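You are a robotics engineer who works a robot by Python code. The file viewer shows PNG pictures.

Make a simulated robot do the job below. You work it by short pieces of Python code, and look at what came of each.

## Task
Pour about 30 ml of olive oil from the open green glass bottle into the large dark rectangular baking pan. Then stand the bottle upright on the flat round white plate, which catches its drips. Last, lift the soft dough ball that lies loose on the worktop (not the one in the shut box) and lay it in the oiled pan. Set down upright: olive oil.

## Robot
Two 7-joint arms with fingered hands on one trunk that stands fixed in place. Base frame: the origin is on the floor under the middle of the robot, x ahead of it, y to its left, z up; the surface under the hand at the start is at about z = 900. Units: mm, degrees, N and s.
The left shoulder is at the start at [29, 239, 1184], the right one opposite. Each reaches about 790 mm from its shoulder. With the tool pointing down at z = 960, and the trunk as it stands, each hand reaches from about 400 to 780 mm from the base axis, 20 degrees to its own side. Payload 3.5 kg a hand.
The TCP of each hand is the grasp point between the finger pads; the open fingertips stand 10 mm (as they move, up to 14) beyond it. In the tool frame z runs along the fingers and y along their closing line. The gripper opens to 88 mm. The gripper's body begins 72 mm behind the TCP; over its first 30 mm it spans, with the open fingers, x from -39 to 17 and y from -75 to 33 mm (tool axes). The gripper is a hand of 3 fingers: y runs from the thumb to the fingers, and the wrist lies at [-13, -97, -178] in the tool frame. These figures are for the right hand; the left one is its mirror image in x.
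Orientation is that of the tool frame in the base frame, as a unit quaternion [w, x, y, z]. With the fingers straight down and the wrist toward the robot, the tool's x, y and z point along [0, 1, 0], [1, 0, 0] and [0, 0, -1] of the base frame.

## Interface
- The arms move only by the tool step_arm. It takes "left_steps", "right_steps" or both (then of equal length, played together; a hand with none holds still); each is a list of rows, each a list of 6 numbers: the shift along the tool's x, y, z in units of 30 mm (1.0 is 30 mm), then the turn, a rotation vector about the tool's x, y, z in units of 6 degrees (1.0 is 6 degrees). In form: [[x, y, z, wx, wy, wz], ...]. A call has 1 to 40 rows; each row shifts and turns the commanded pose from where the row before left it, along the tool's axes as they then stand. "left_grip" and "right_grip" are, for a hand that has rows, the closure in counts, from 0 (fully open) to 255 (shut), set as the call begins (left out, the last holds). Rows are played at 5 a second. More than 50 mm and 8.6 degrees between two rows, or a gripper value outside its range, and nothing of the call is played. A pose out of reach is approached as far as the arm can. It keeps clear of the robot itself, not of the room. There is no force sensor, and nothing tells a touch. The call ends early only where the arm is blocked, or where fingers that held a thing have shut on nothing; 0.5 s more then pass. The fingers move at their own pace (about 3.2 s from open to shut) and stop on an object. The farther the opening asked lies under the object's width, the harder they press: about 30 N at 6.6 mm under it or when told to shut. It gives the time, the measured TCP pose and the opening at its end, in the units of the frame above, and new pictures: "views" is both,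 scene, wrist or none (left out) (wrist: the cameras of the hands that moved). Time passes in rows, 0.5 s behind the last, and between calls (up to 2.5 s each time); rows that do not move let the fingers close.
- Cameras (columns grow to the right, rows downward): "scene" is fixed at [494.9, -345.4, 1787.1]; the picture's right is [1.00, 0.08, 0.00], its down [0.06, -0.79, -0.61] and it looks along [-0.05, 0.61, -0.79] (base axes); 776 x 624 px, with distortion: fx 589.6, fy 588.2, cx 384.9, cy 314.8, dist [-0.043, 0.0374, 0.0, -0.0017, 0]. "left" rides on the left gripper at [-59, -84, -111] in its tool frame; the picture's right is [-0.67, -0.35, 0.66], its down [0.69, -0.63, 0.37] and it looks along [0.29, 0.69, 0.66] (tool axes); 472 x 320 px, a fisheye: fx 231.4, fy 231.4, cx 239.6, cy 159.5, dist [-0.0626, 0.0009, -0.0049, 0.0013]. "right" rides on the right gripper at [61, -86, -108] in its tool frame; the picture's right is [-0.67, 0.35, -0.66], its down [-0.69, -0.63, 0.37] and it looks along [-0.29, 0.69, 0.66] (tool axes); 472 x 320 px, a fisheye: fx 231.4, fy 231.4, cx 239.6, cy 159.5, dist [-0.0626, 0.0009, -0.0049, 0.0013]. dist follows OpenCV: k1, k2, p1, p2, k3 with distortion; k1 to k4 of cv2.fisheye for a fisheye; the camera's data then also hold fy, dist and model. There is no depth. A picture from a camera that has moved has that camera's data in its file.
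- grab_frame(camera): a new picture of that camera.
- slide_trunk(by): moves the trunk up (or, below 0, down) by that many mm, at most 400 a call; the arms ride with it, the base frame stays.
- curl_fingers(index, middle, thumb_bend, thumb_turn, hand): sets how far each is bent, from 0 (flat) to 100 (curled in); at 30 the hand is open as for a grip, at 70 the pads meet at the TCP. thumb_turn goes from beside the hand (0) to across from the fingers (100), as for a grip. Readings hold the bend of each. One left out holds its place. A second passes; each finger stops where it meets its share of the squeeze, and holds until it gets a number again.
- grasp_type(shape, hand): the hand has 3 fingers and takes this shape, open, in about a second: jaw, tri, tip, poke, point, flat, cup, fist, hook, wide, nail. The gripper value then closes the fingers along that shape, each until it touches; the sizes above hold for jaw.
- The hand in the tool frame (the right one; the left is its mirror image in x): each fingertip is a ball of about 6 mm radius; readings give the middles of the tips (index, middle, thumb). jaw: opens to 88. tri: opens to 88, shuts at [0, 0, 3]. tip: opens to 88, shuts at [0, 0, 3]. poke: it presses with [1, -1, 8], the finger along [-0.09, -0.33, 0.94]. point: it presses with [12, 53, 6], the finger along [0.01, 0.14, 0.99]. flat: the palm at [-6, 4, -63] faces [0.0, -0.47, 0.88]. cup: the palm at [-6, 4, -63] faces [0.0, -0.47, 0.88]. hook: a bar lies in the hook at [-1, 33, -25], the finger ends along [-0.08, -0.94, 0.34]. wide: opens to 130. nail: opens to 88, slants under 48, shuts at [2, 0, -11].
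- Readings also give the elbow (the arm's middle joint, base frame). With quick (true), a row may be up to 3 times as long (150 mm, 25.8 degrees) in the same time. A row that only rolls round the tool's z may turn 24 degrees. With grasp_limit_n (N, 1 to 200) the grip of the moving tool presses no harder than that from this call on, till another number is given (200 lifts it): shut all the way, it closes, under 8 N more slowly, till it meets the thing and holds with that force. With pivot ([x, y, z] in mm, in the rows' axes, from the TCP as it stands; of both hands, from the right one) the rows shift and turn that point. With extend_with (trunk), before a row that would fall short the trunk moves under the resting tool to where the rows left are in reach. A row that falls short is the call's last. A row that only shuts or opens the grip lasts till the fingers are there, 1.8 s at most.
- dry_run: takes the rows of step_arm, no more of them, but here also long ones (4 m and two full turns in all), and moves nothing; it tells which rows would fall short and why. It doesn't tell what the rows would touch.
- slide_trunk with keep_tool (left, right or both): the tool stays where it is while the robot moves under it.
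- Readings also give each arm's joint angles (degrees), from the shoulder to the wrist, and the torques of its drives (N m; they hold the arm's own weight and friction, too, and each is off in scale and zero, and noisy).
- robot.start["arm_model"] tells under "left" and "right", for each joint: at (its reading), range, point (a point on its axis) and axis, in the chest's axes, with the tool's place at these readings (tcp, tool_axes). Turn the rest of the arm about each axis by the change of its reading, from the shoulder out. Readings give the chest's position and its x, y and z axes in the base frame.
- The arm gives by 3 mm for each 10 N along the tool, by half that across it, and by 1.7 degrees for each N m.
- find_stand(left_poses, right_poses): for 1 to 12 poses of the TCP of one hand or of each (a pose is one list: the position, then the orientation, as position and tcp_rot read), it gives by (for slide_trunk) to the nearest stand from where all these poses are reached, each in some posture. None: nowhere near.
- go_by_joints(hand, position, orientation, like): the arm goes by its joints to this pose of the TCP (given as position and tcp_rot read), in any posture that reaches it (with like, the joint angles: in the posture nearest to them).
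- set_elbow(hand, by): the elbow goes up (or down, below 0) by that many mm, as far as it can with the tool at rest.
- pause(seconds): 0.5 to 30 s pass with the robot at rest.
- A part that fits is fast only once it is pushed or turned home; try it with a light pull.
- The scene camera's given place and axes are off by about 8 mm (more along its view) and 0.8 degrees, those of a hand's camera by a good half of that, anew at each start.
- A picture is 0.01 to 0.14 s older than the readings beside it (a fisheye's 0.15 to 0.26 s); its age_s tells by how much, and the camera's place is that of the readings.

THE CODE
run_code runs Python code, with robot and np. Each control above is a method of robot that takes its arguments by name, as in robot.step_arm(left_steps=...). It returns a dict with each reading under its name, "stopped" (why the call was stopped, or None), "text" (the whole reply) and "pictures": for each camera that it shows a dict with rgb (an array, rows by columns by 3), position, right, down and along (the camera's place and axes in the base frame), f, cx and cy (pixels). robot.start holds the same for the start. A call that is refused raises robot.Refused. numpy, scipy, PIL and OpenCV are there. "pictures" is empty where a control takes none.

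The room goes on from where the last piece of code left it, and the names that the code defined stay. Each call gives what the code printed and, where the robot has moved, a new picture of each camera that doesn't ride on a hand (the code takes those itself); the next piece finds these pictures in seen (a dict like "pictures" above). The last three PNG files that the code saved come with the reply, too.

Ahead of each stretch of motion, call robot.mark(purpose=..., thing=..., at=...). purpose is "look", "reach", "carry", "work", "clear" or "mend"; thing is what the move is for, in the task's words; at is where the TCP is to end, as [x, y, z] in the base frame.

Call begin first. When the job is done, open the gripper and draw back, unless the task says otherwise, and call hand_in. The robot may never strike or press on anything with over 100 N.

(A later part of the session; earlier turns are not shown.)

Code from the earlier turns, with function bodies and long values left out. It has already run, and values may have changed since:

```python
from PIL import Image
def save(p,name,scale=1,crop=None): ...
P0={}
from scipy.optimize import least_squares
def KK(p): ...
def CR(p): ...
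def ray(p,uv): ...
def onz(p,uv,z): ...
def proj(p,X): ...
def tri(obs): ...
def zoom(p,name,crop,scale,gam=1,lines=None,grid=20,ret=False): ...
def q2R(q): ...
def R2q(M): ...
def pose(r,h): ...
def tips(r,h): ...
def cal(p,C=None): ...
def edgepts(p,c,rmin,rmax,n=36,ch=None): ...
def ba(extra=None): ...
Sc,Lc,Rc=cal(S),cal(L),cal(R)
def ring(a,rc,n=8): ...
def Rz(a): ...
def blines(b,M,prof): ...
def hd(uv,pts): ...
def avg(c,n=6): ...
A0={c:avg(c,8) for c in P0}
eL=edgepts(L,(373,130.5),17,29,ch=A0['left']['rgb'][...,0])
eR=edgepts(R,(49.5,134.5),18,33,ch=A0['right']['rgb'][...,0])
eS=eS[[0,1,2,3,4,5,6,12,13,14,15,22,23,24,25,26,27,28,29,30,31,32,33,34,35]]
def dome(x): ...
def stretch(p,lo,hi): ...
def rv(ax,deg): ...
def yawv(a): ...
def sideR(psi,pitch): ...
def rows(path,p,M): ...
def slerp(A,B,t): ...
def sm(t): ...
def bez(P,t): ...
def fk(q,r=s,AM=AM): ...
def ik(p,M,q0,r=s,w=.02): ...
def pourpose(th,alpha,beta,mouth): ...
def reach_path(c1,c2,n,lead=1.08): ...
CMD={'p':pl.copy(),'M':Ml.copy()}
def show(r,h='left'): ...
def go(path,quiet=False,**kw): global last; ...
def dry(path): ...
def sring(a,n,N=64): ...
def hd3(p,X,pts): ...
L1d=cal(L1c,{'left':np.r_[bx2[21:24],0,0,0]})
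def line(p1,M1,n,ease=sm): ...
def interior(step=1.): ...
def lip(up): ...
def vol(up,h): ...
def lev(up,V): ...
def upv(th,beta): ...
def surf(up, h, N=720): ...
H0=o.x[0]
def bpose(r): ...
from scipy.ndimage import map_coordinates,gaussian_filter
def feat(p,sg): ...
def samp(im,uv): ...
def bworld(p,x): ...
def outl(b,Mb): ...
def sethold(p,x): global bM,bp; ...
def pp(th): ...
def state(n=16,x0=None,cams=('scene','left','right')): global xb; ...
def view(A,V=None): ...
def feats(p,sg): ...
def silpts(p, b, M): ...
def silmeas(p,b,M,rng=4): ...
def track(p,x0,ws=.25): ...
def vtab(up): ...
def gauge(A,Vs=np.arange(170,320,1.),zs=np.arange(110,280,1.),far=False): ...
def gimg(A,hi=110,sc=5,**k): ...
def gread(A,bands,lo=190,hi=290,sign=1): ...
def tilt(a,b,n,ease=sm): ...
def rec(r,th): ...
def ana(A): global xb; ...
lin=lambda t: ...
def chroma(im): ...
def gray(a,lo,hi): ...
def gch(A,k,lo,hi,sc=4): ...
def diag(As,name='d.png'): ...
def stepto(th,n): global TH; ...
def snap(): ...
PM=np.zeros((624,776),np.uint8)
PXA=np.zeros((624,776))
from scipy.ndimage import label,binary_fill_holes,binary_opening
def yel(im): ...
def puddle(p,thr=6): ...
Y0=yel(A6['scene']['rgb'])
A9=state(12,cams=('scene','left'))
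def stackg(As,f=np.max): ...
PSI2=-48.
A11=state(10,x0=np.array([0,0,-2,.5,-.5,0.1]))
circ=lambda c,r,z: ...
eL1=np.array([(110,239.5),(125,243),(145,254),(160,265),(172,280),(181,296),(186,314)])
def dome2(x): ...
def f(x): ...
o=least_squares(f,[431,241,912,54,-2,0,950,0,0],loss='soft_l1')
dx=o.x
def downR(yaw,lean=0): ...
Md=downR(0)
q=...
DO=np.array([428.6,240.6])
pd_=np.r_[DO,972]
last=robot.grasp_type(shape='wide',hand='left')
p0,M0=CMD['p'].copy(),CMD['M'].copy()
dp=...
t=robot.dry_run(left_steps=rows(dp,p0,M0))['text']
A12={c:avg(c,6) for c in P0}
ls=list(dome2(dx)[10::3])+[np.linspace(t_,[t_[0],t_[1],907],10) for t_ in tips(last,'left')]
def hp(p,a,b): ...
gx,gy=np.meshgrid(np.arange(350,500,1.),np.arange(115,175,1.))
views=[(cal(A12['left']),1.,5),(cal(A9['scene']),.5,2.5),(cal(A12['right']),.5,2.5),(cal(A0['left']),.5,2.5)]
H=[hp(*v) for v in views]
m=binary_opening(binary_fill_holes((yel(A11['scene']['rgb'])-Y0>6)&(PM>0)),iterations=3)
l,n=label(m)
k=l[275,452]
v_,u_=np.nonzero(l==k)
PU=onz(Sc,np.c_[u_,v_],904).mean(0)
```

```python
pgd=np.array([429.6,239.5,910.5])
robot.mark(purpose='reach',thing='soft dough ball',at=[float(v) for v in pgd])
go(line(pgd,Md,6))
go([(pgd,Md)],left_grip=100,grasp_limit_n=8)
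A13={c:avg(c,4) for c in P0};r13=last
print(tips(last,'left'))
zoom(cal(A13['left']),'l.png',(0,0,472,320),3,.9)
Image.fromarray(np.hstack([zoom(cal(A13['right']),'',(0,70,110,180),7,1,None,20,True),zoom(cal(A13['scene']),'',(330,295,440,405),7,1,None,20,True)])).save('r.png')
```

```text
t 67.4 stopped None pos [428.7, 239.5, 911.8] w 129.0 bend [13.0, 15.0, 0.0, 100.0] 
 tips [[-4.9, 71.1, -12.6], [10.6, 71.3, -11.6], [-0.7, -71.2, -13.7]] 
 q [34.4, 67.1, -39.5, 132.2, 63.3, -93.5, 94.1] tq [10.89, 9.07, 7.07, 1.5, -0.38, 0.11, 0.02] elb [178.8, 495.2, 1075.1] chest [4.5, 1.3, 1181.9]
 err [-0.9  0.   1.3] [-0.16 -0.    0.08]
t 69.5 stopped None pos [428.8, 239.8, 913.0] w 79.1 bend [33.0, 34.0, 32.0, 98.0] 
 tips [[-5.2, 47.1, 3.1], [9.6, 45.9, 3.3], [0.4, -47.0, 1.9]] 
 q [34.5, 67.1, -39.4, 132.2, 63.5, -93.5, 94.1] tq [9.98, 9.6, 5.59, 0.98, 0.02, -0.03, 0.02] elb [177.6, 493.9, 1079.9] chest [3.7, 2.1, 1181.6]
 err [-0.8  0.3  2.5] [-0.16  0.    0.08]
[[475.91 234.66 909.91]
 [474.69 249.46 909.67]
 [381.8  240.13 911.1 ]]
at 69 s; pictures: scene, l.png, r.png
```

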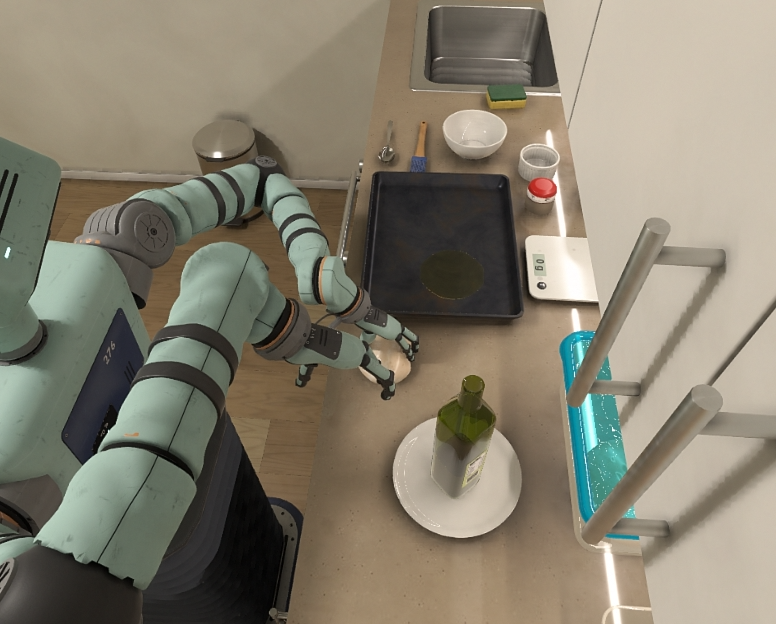

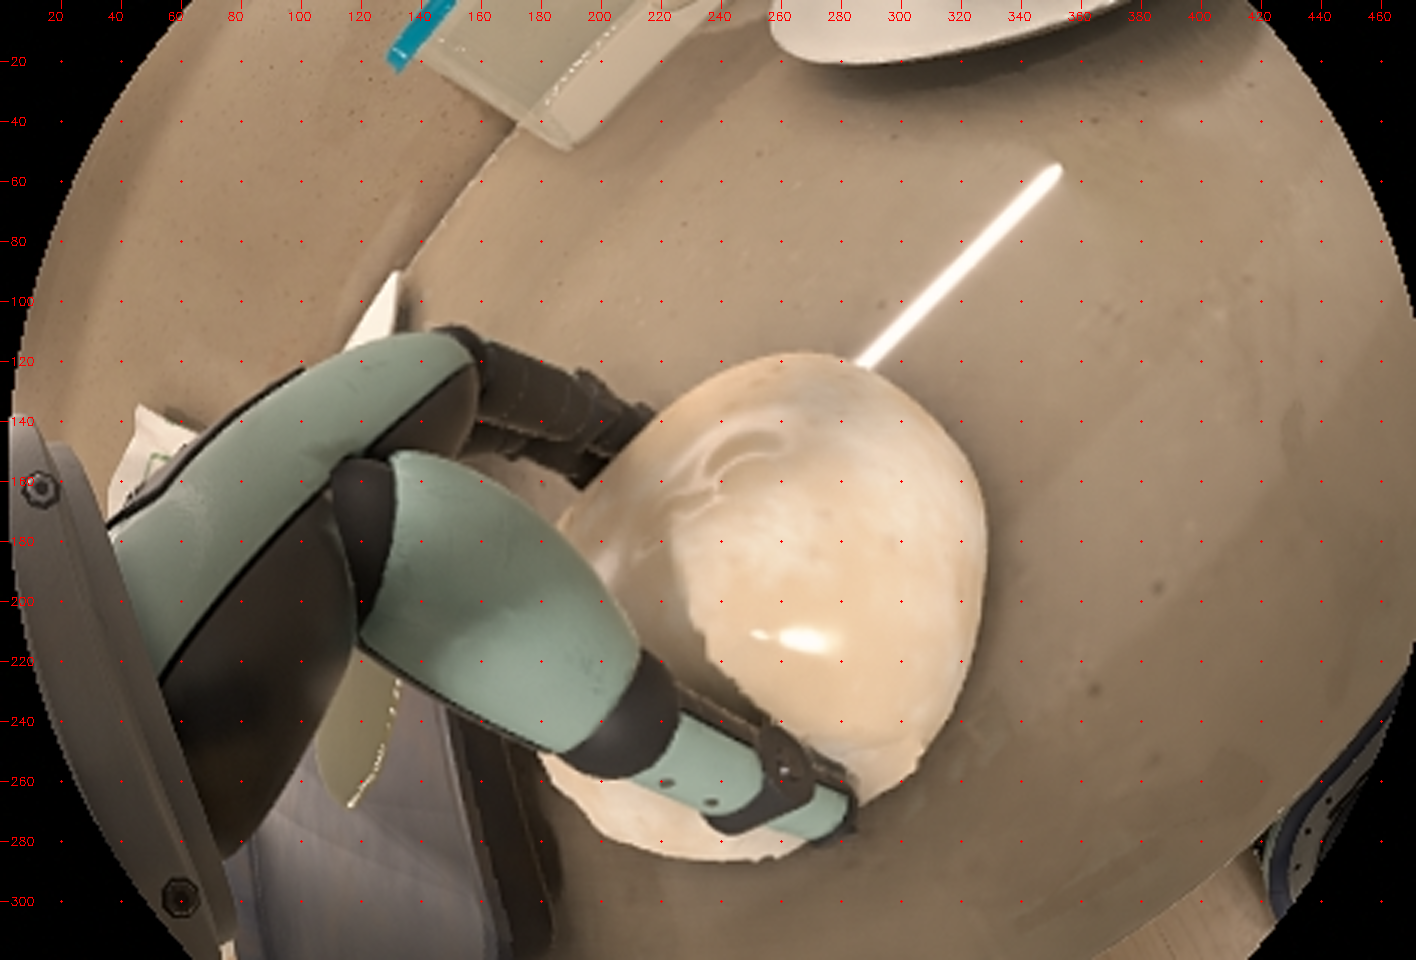

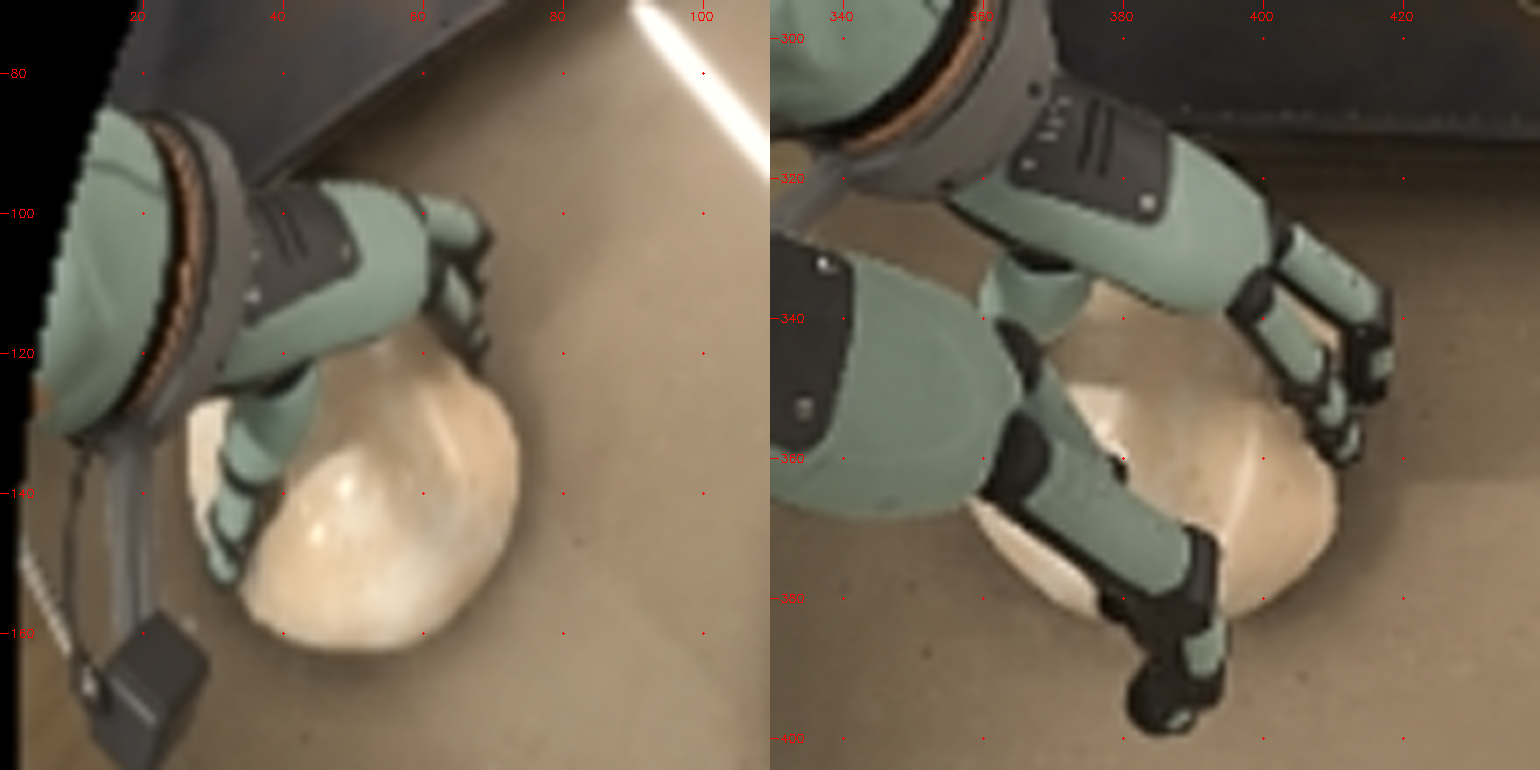

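```python
for a,b in [((392.5,211),(364.7,229.7)),((284,81),(299,44.7)),((394.5,77),(381,30.5))]: print(tri([(cal(A12['left']),a),(cal(A13['left']),b)]))
go([(pgd,Md)],left_grip=148,grasp_limit_n=12)
def look(n=3):
    A={c:avg(c,n) for c in P0}
    zoom(cal(A['left']),'l.png',(100,60,400,320),3,.9)
    p=CMD['p'];ims=[]
    for c in ('right','scene'):
        u,v=proj(cal(A[c]),p).astype(int);u=max(u,55);v=max(v,55);ims.append(zoom(cal(A[c]),'',(u-55,v-55,u+55,v+55),6,1,None,20,True))
    Image.fromarray(np.hstack(ims)).save('r.png');return A
print(tips(last,'left'))
A14=look()
```

```text
(array([ 353.08,  179.25, 1017.15]), [array([ 7.02, 14.43]), array([-270.19, -310.48])])
(array([445.61, 161.17, 973.47]), [array([32.14, 14.52]), array([-45.51, -16.97])])
(array([458.72,  76.66, 900.36]), [array([ 0.53, -0.06]), array([-0.65,  0.1 ])])
t 70.1 stopped None pos [429.2, 238.0, 914.2] w 78.4 bend [35.0, 38.0, 33.0, 98.0] 
 tips [[-4.4, 42.3, 3.9], [10.0, 41.6, 4.6], [-0.6, -41.1, 3.9]] 
 q [34.5, 67.2, -39.4, 132.2, 63.6, -93.5, 94.1] tq [8.68, 9.53, 4.6, 1.22, 0.16, 0.08, -0.07] elb [177.6, 493.9, 1079.9] chest [3.4, 1.9, 1181.6]
 err [-0.4 -1.5  3.7] [-0.24 -0.08  0.08]
[[471.51 233.64 910.38]
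 [470.79 248.04 909.62]
 [388.11 237.33 910.24]]
at 70 s; pictures: scene, l.png, r.png
```

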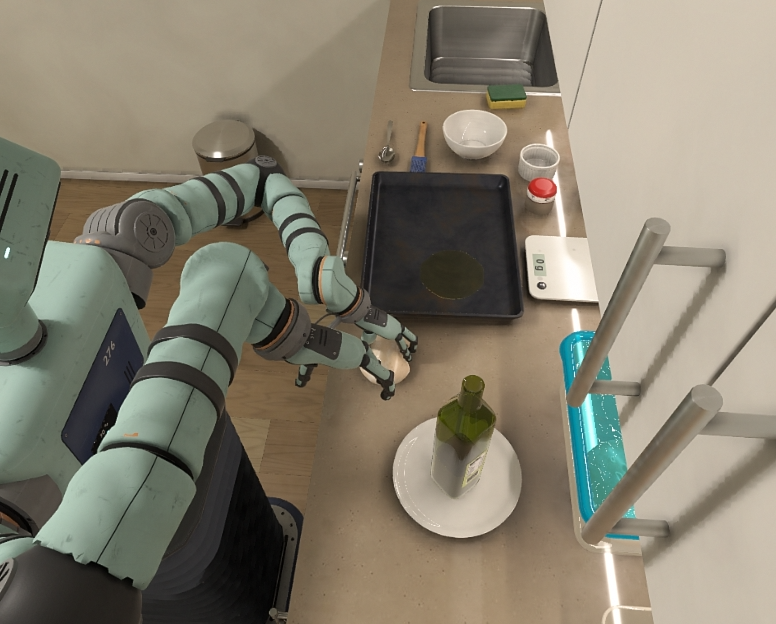

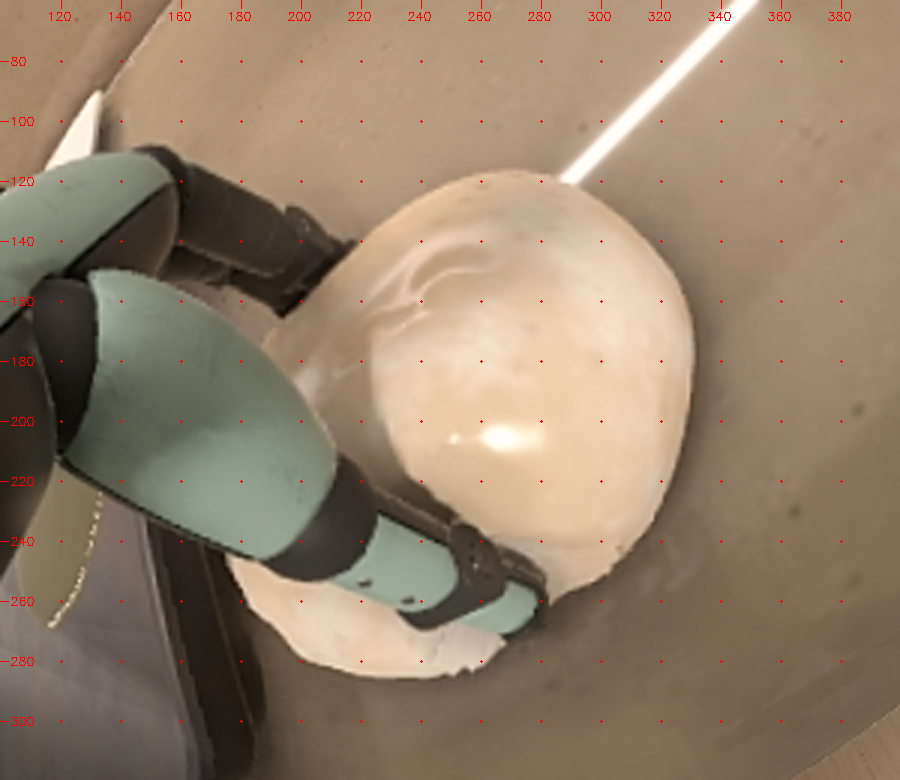

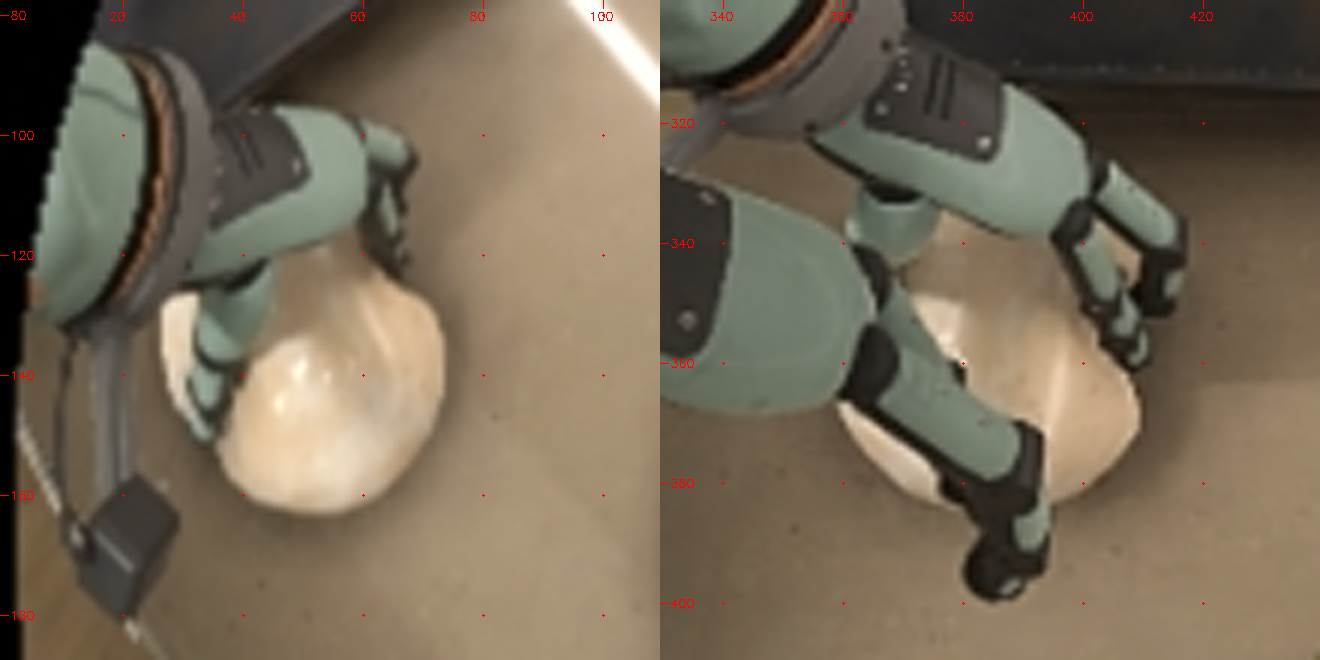

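```python
robot.mark(purpose='carry',thing='soft dough ball',at=[float(PU[0]),float(PU[1]),918.])
go(line(pgd+[0,0,30],Md,6))
print(tips(last,'left'))
A15=look()
```

```text
t 71.9 stopped None pos [429.2, 238.8, 942.2] w 63.8 bend [43.0, 43.0, 42.0, 99.0] 
 tips [[-4.5, 34.8, 4.4], [8.8, 36.2, 3.8], [0.4, -31.6, 4.2]] 
 q [37.9, 69.4, -37.7, 134.2, 70.0, -96.7, 96.0] tq [12.79, 10.24, 8.84, 1.33, -0.55, 0.09, 0.04] elb [187.2, 498.0, 1101.2] chest [5.0, 1.7, 1181.4]
 err [-0.4 -0.7  1.7] [-0.16  0.    0.08]
[[464.01 234.34 937.81]
 [465.39 247.64 938.38]
 [397.6  239.14 938.  ]]
at 72 s; pictures: scene, l.png, r.png
```

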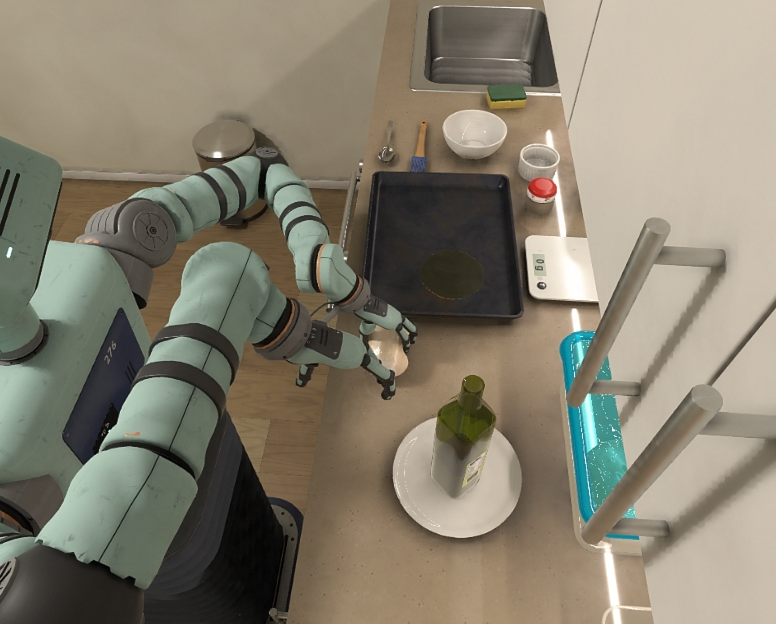

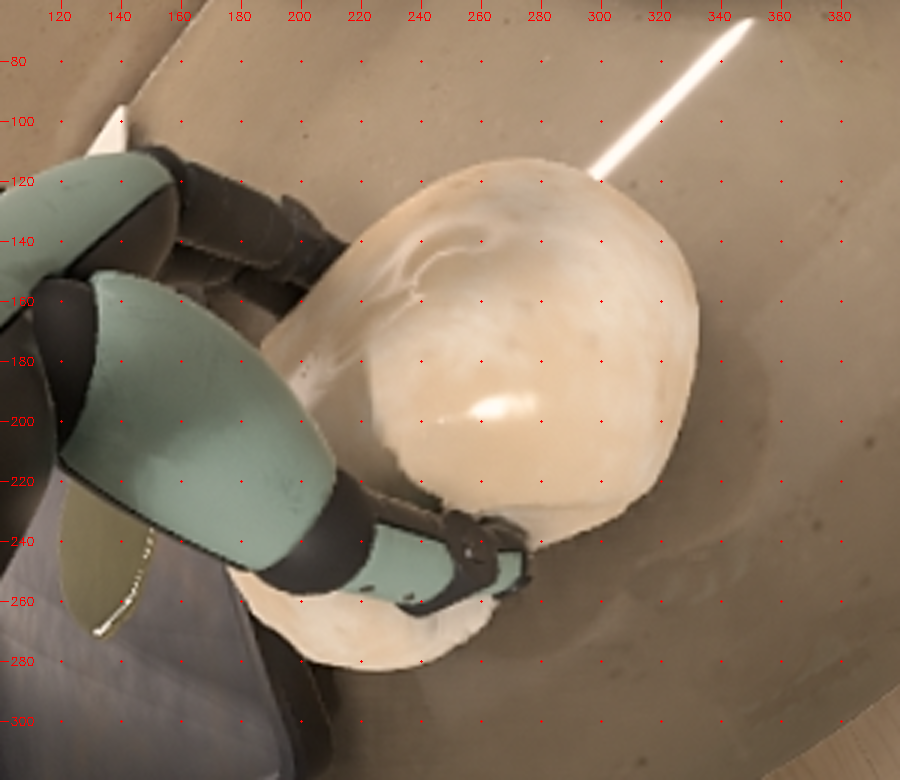

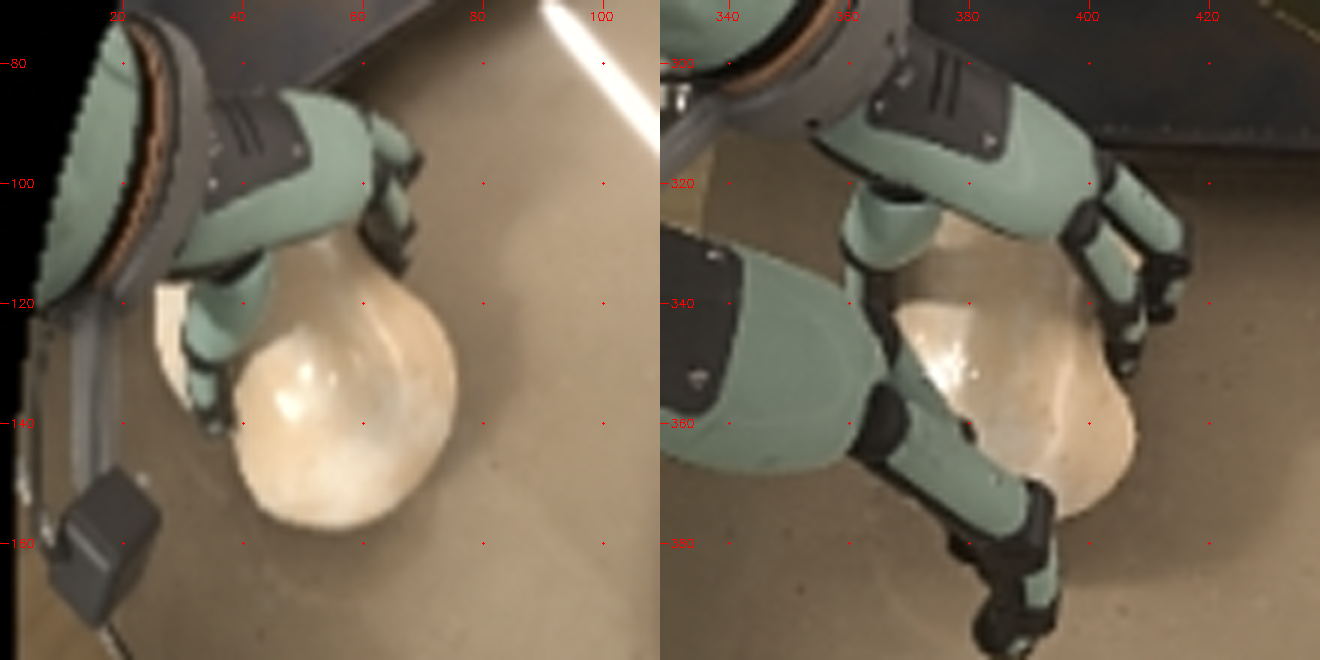

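```python
p0,M0=CMD['p'].copy(),CMD['M'].copy();pe=np.array([546,450,921.]);Me=downR(15)
cp=[(bez([p0,p0+[0,0,60],[485,340,975],pe+[0,0,85],pe],sm(t)),slerp(M0,Me,sm(t))) for t in np.linspace(0,1,17)[1:]]
print(np.array([p for p,M in cp]).round().tolist())
t=robot.dry_run(left_steps=rows(cp,p0,M0))['text'];assert t.startswith('every'),t
robot.mark(purpose='carry',thing='soft dough ball',at=[float(v) for v in pe])
go(cp)
print(tips(last,'left'))
A16=look(2)
```

```text
[[430.0, 240.0, 943.0], [430.0, 241.0, 950.0], [432.0, 244.0, 959.0], [437.0, 253.0, 967.0], [445.0, 267.0, 975.0], [456.0, 288.0, 980.0], [471.0, 314.0, 983.0], [487.0, 343.0, 984.0], [503.0, 372.0, 982.0], [518.0, 399.0, 978.0], [530.0, 420.0, 970.0], [538.0, 436.0, 960.0], [543.0, 445.0, 947.0], [545.0, 449.0, 934.0], [546.0, 450.0, 925.0], [546.0, 450.0, 921.0]]
t 75.7 stopped None pos [547.2, 449.7, 921.3] w 51.6 bend [47.0, 48.0, 45.0, 99.0] 
 tips [[-5.6, 31.9, 2.8], [8.8, 29.0, 3.9], [-0.4, -33.5, 3.9]] 
 q [34.5, 73.1, -28.8, 92.7, 72.4, -70.7, 61.6] tq [15.0, 16.4, 10.98, 1.55, -0.31, 0.34, 0.1] elb [168.6, 510.3, 1107.6] chest [5.2, 1.4, 1182.4]
 err [ 1.2 -0.3  0.3] [-0.07 -0.09  0.11]
[[579.46 452.61 918.55]
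 [572.91 465.75 917.42]
 [514.97 440.57 917.36]]
at 77 s; pictures: scene, l.png, r.png
```

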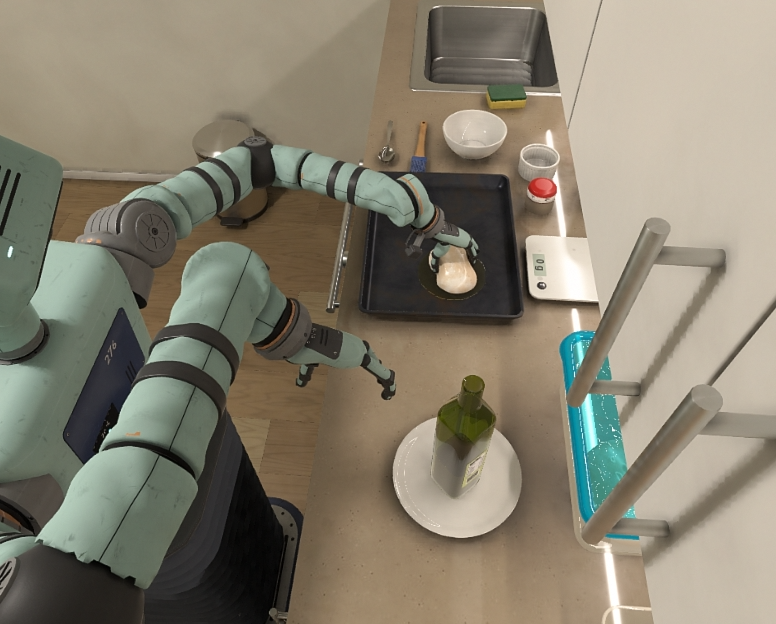

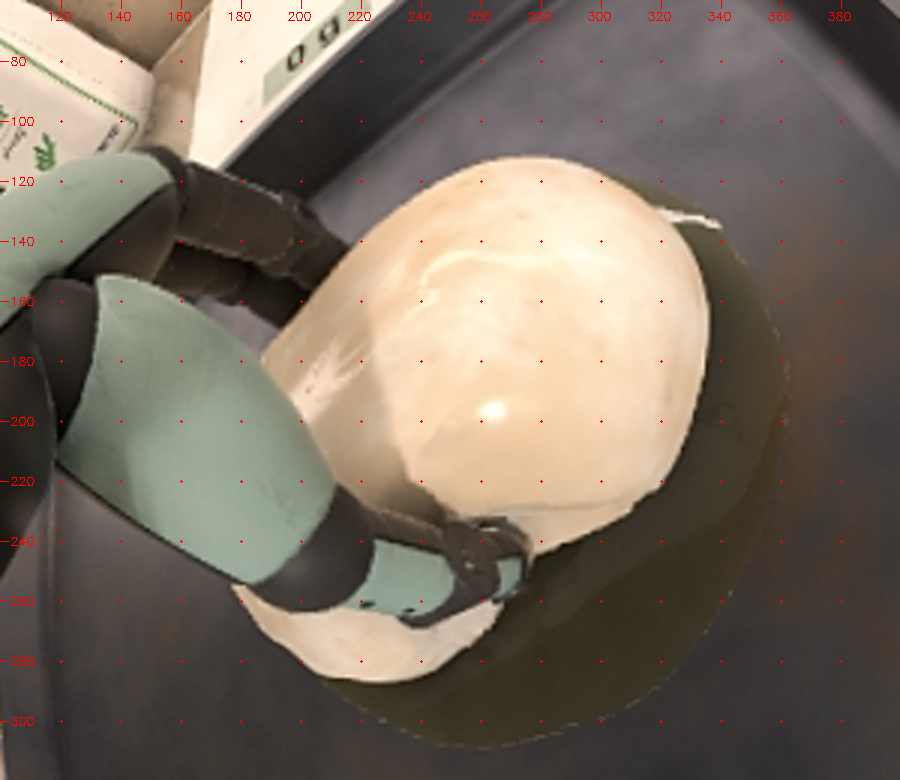

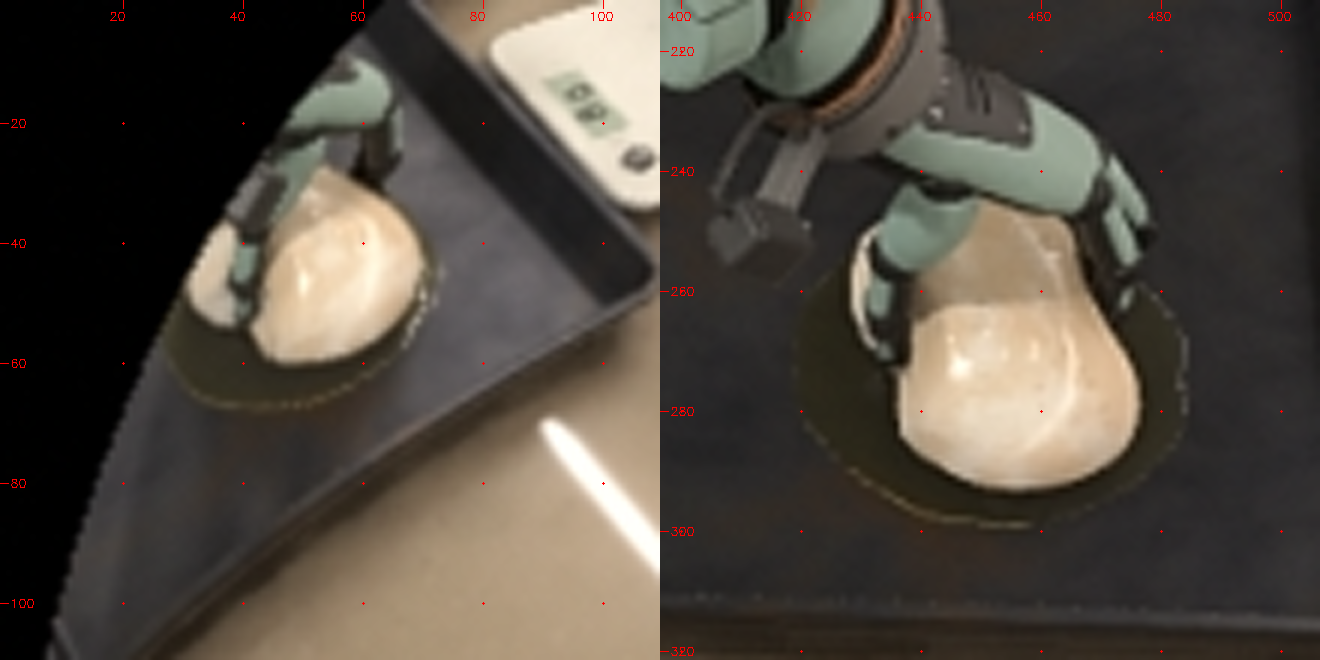

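```python
go(line(pe-[0,0,4],Me,2),quiet=True)
pf=np.array([440,450,1090.])
robot.mark(purpose='clear',thing='soft dough ball',at=[float(v) for v in pf])
go([(CMD['p'],Me)],left_grip=0,grasp_limit_n=200)
if last['left_grip_width']<110: go([(CMD['p'],Me)]*2)
p0=CMD['p'].copy()
cp=[(bez([p0,p0+[0,0,120],pf+[50,0,-10],pf],sm(t)),Me) for t in np.linspace(0,1,12)[1:]]
t=robot.dry_run(left_steps=rows(cp,p0,Me))['text'];assert t.startswith('every'),t
go(cp)
A17={c:avg(c,8) for c in P0}
zoom(cal(A17['left']),'l.png',(0,0,472,320),3,.9,grid=0)
d=np.abs(A17['scene']['rgb']-A0['scene']['rgb']).max(2)
Image.fromarray(np.hstack([zoom(A17['scene'],'',(320,80,660,560),2,.8,None,0,True),zoom({'rgb':gray(d,0,60)},'',(320,80,660,560),2,1,None,0,True)])).save('s.png')
bb=np.array([555.8,22.5,905.8]);MM=Rz(PSI2)
Image.fromarray(np.hstack([zoom(stretch(cal(A17['scene']),0,170),'',(420,365,510,505),6,.9,l,10,True) for l in (None,outl(bb,MM)+[surf(np.array([0,0,1.]),H0-11)@MM.T+bb])])).save('b.png')
```

```text
t 80.9 stopped None pos [546.0, 449.6, 917.9] w 130.3 bend [13.0, 15.0, 0.0, 100.0] 
 tips [[-4.5, 70.5, -11.5], [10.5, 71.1, -10.6], [-0.3, -70.8, -13.0]] 
 q [34.3, 72.7, -29.0, 92.5, 71.8, -70.4, 61.7] tq [13.73, 15.25, 9.28, 1.26, -0.21, 0.22, 0.05] elb [168.7, 506.9, 1108.4] chest [4.7, 1.1, 1182.4]
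 err [ 0.  -0.4  0.9] [-0.07 -0.09  0.11]
t 83.9 stopped None pos [439.4, 450.2, 1090.1] w 130.2 bend [13.0, 15.0, 0.0, 100.0] 
 tips [[-4.9, 69.4, -13.0], [10.5, 71.1, -10.6], [-0.3, -70.8, -13.0]] 
 q [22.8, 121.8, -20.6, 115.6, 104.7, -54.2, 61.8] tq [7.31, 13.27, 8.04, -2.23, -0.1, 0.11, 0.13] elb [67.8, 500.8, 1331.0] chest [5.2, 2.2, 1178.4]
 err [-0.6  0.2  0.1] [-0.07 -0.09  0.11]
at 88 s; pictures: scene, l.png, s.png, b.png
```

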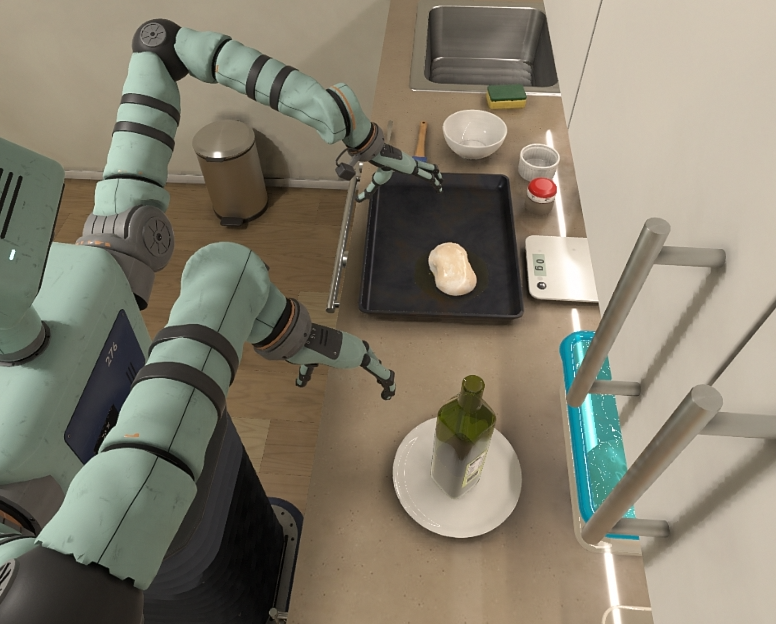

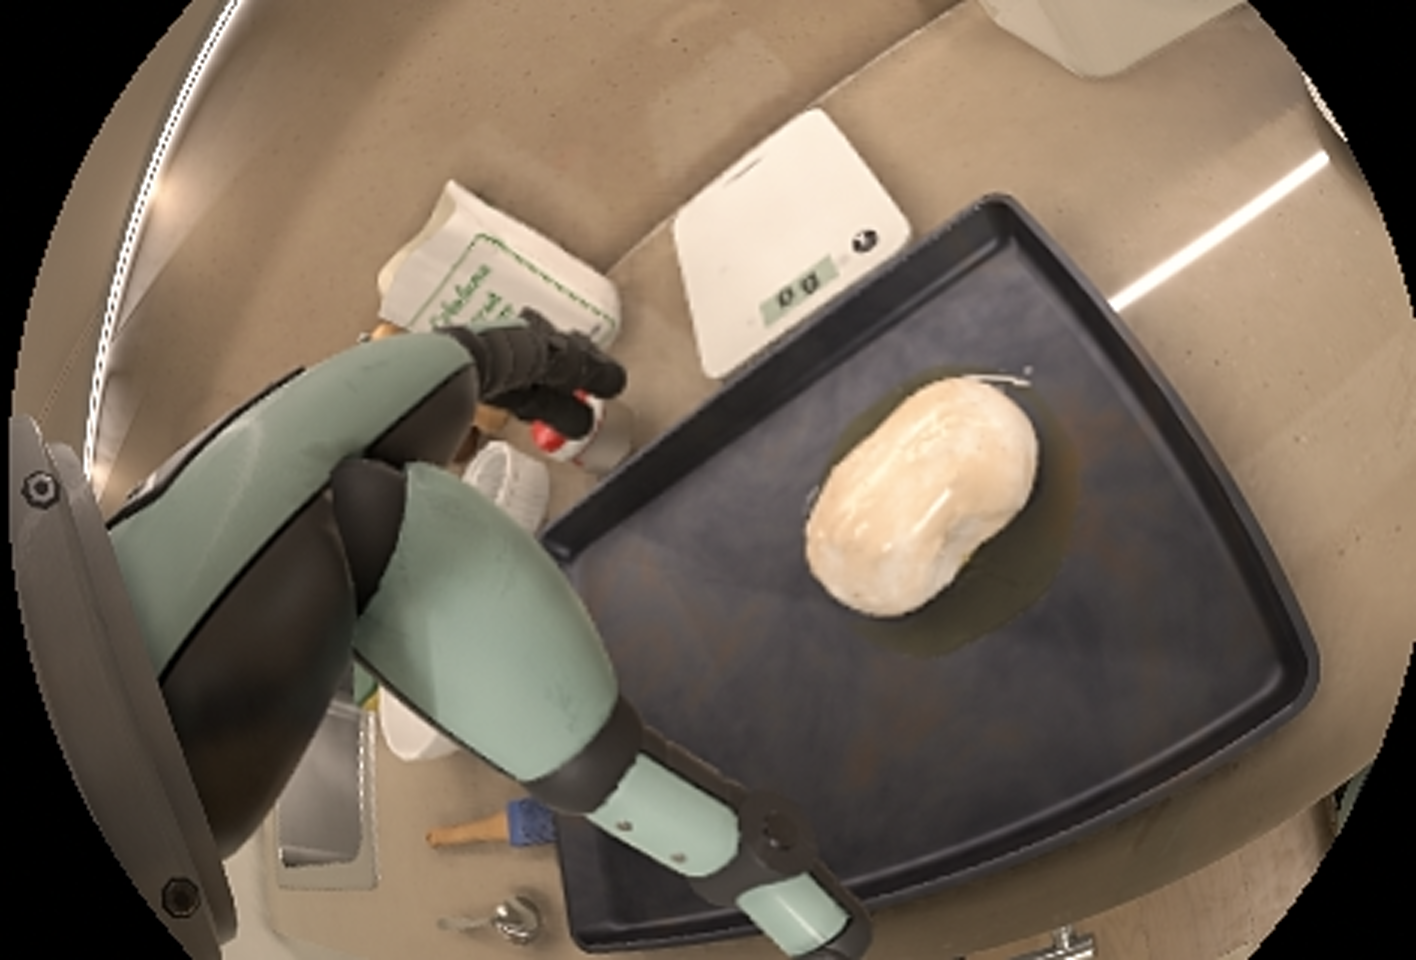

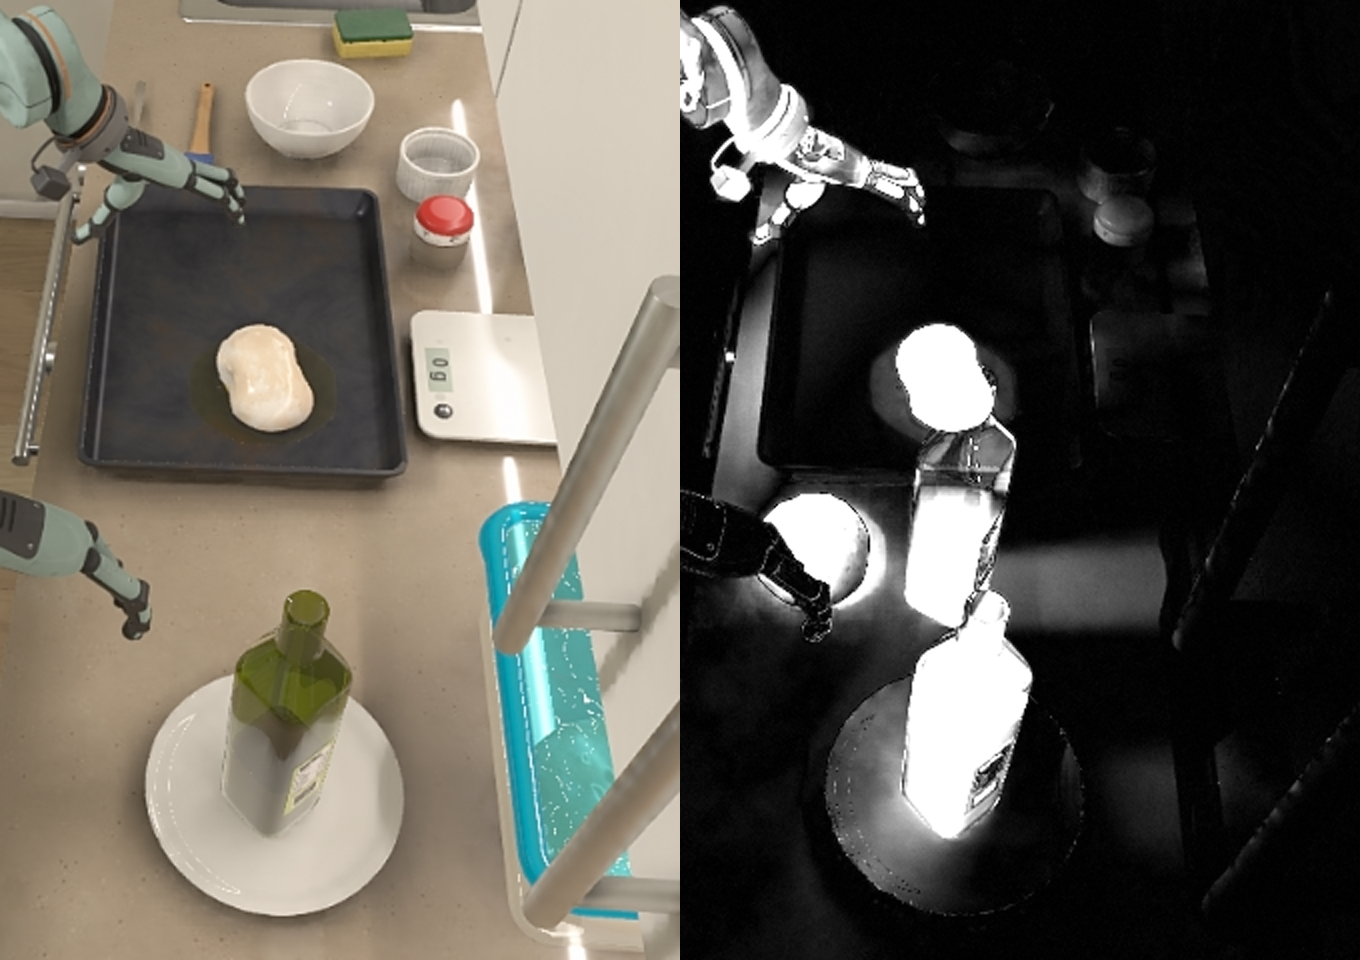

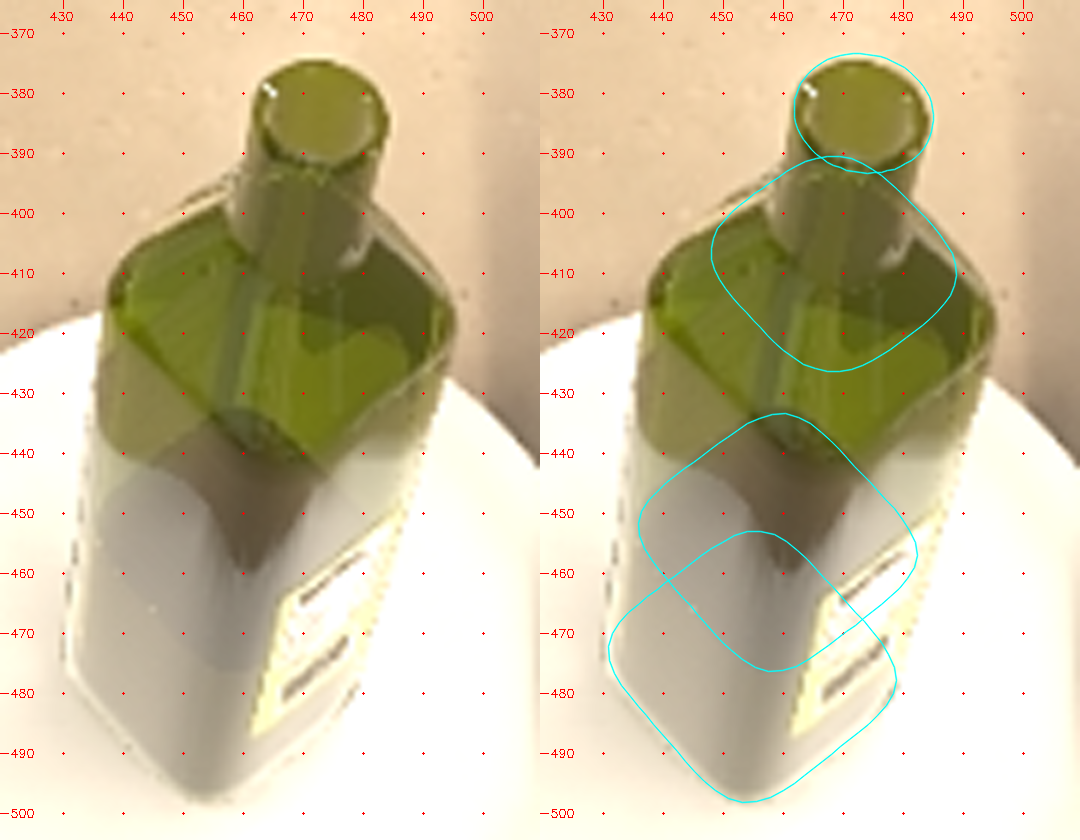

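Request:
hand_in()

```text
Handed in.
```

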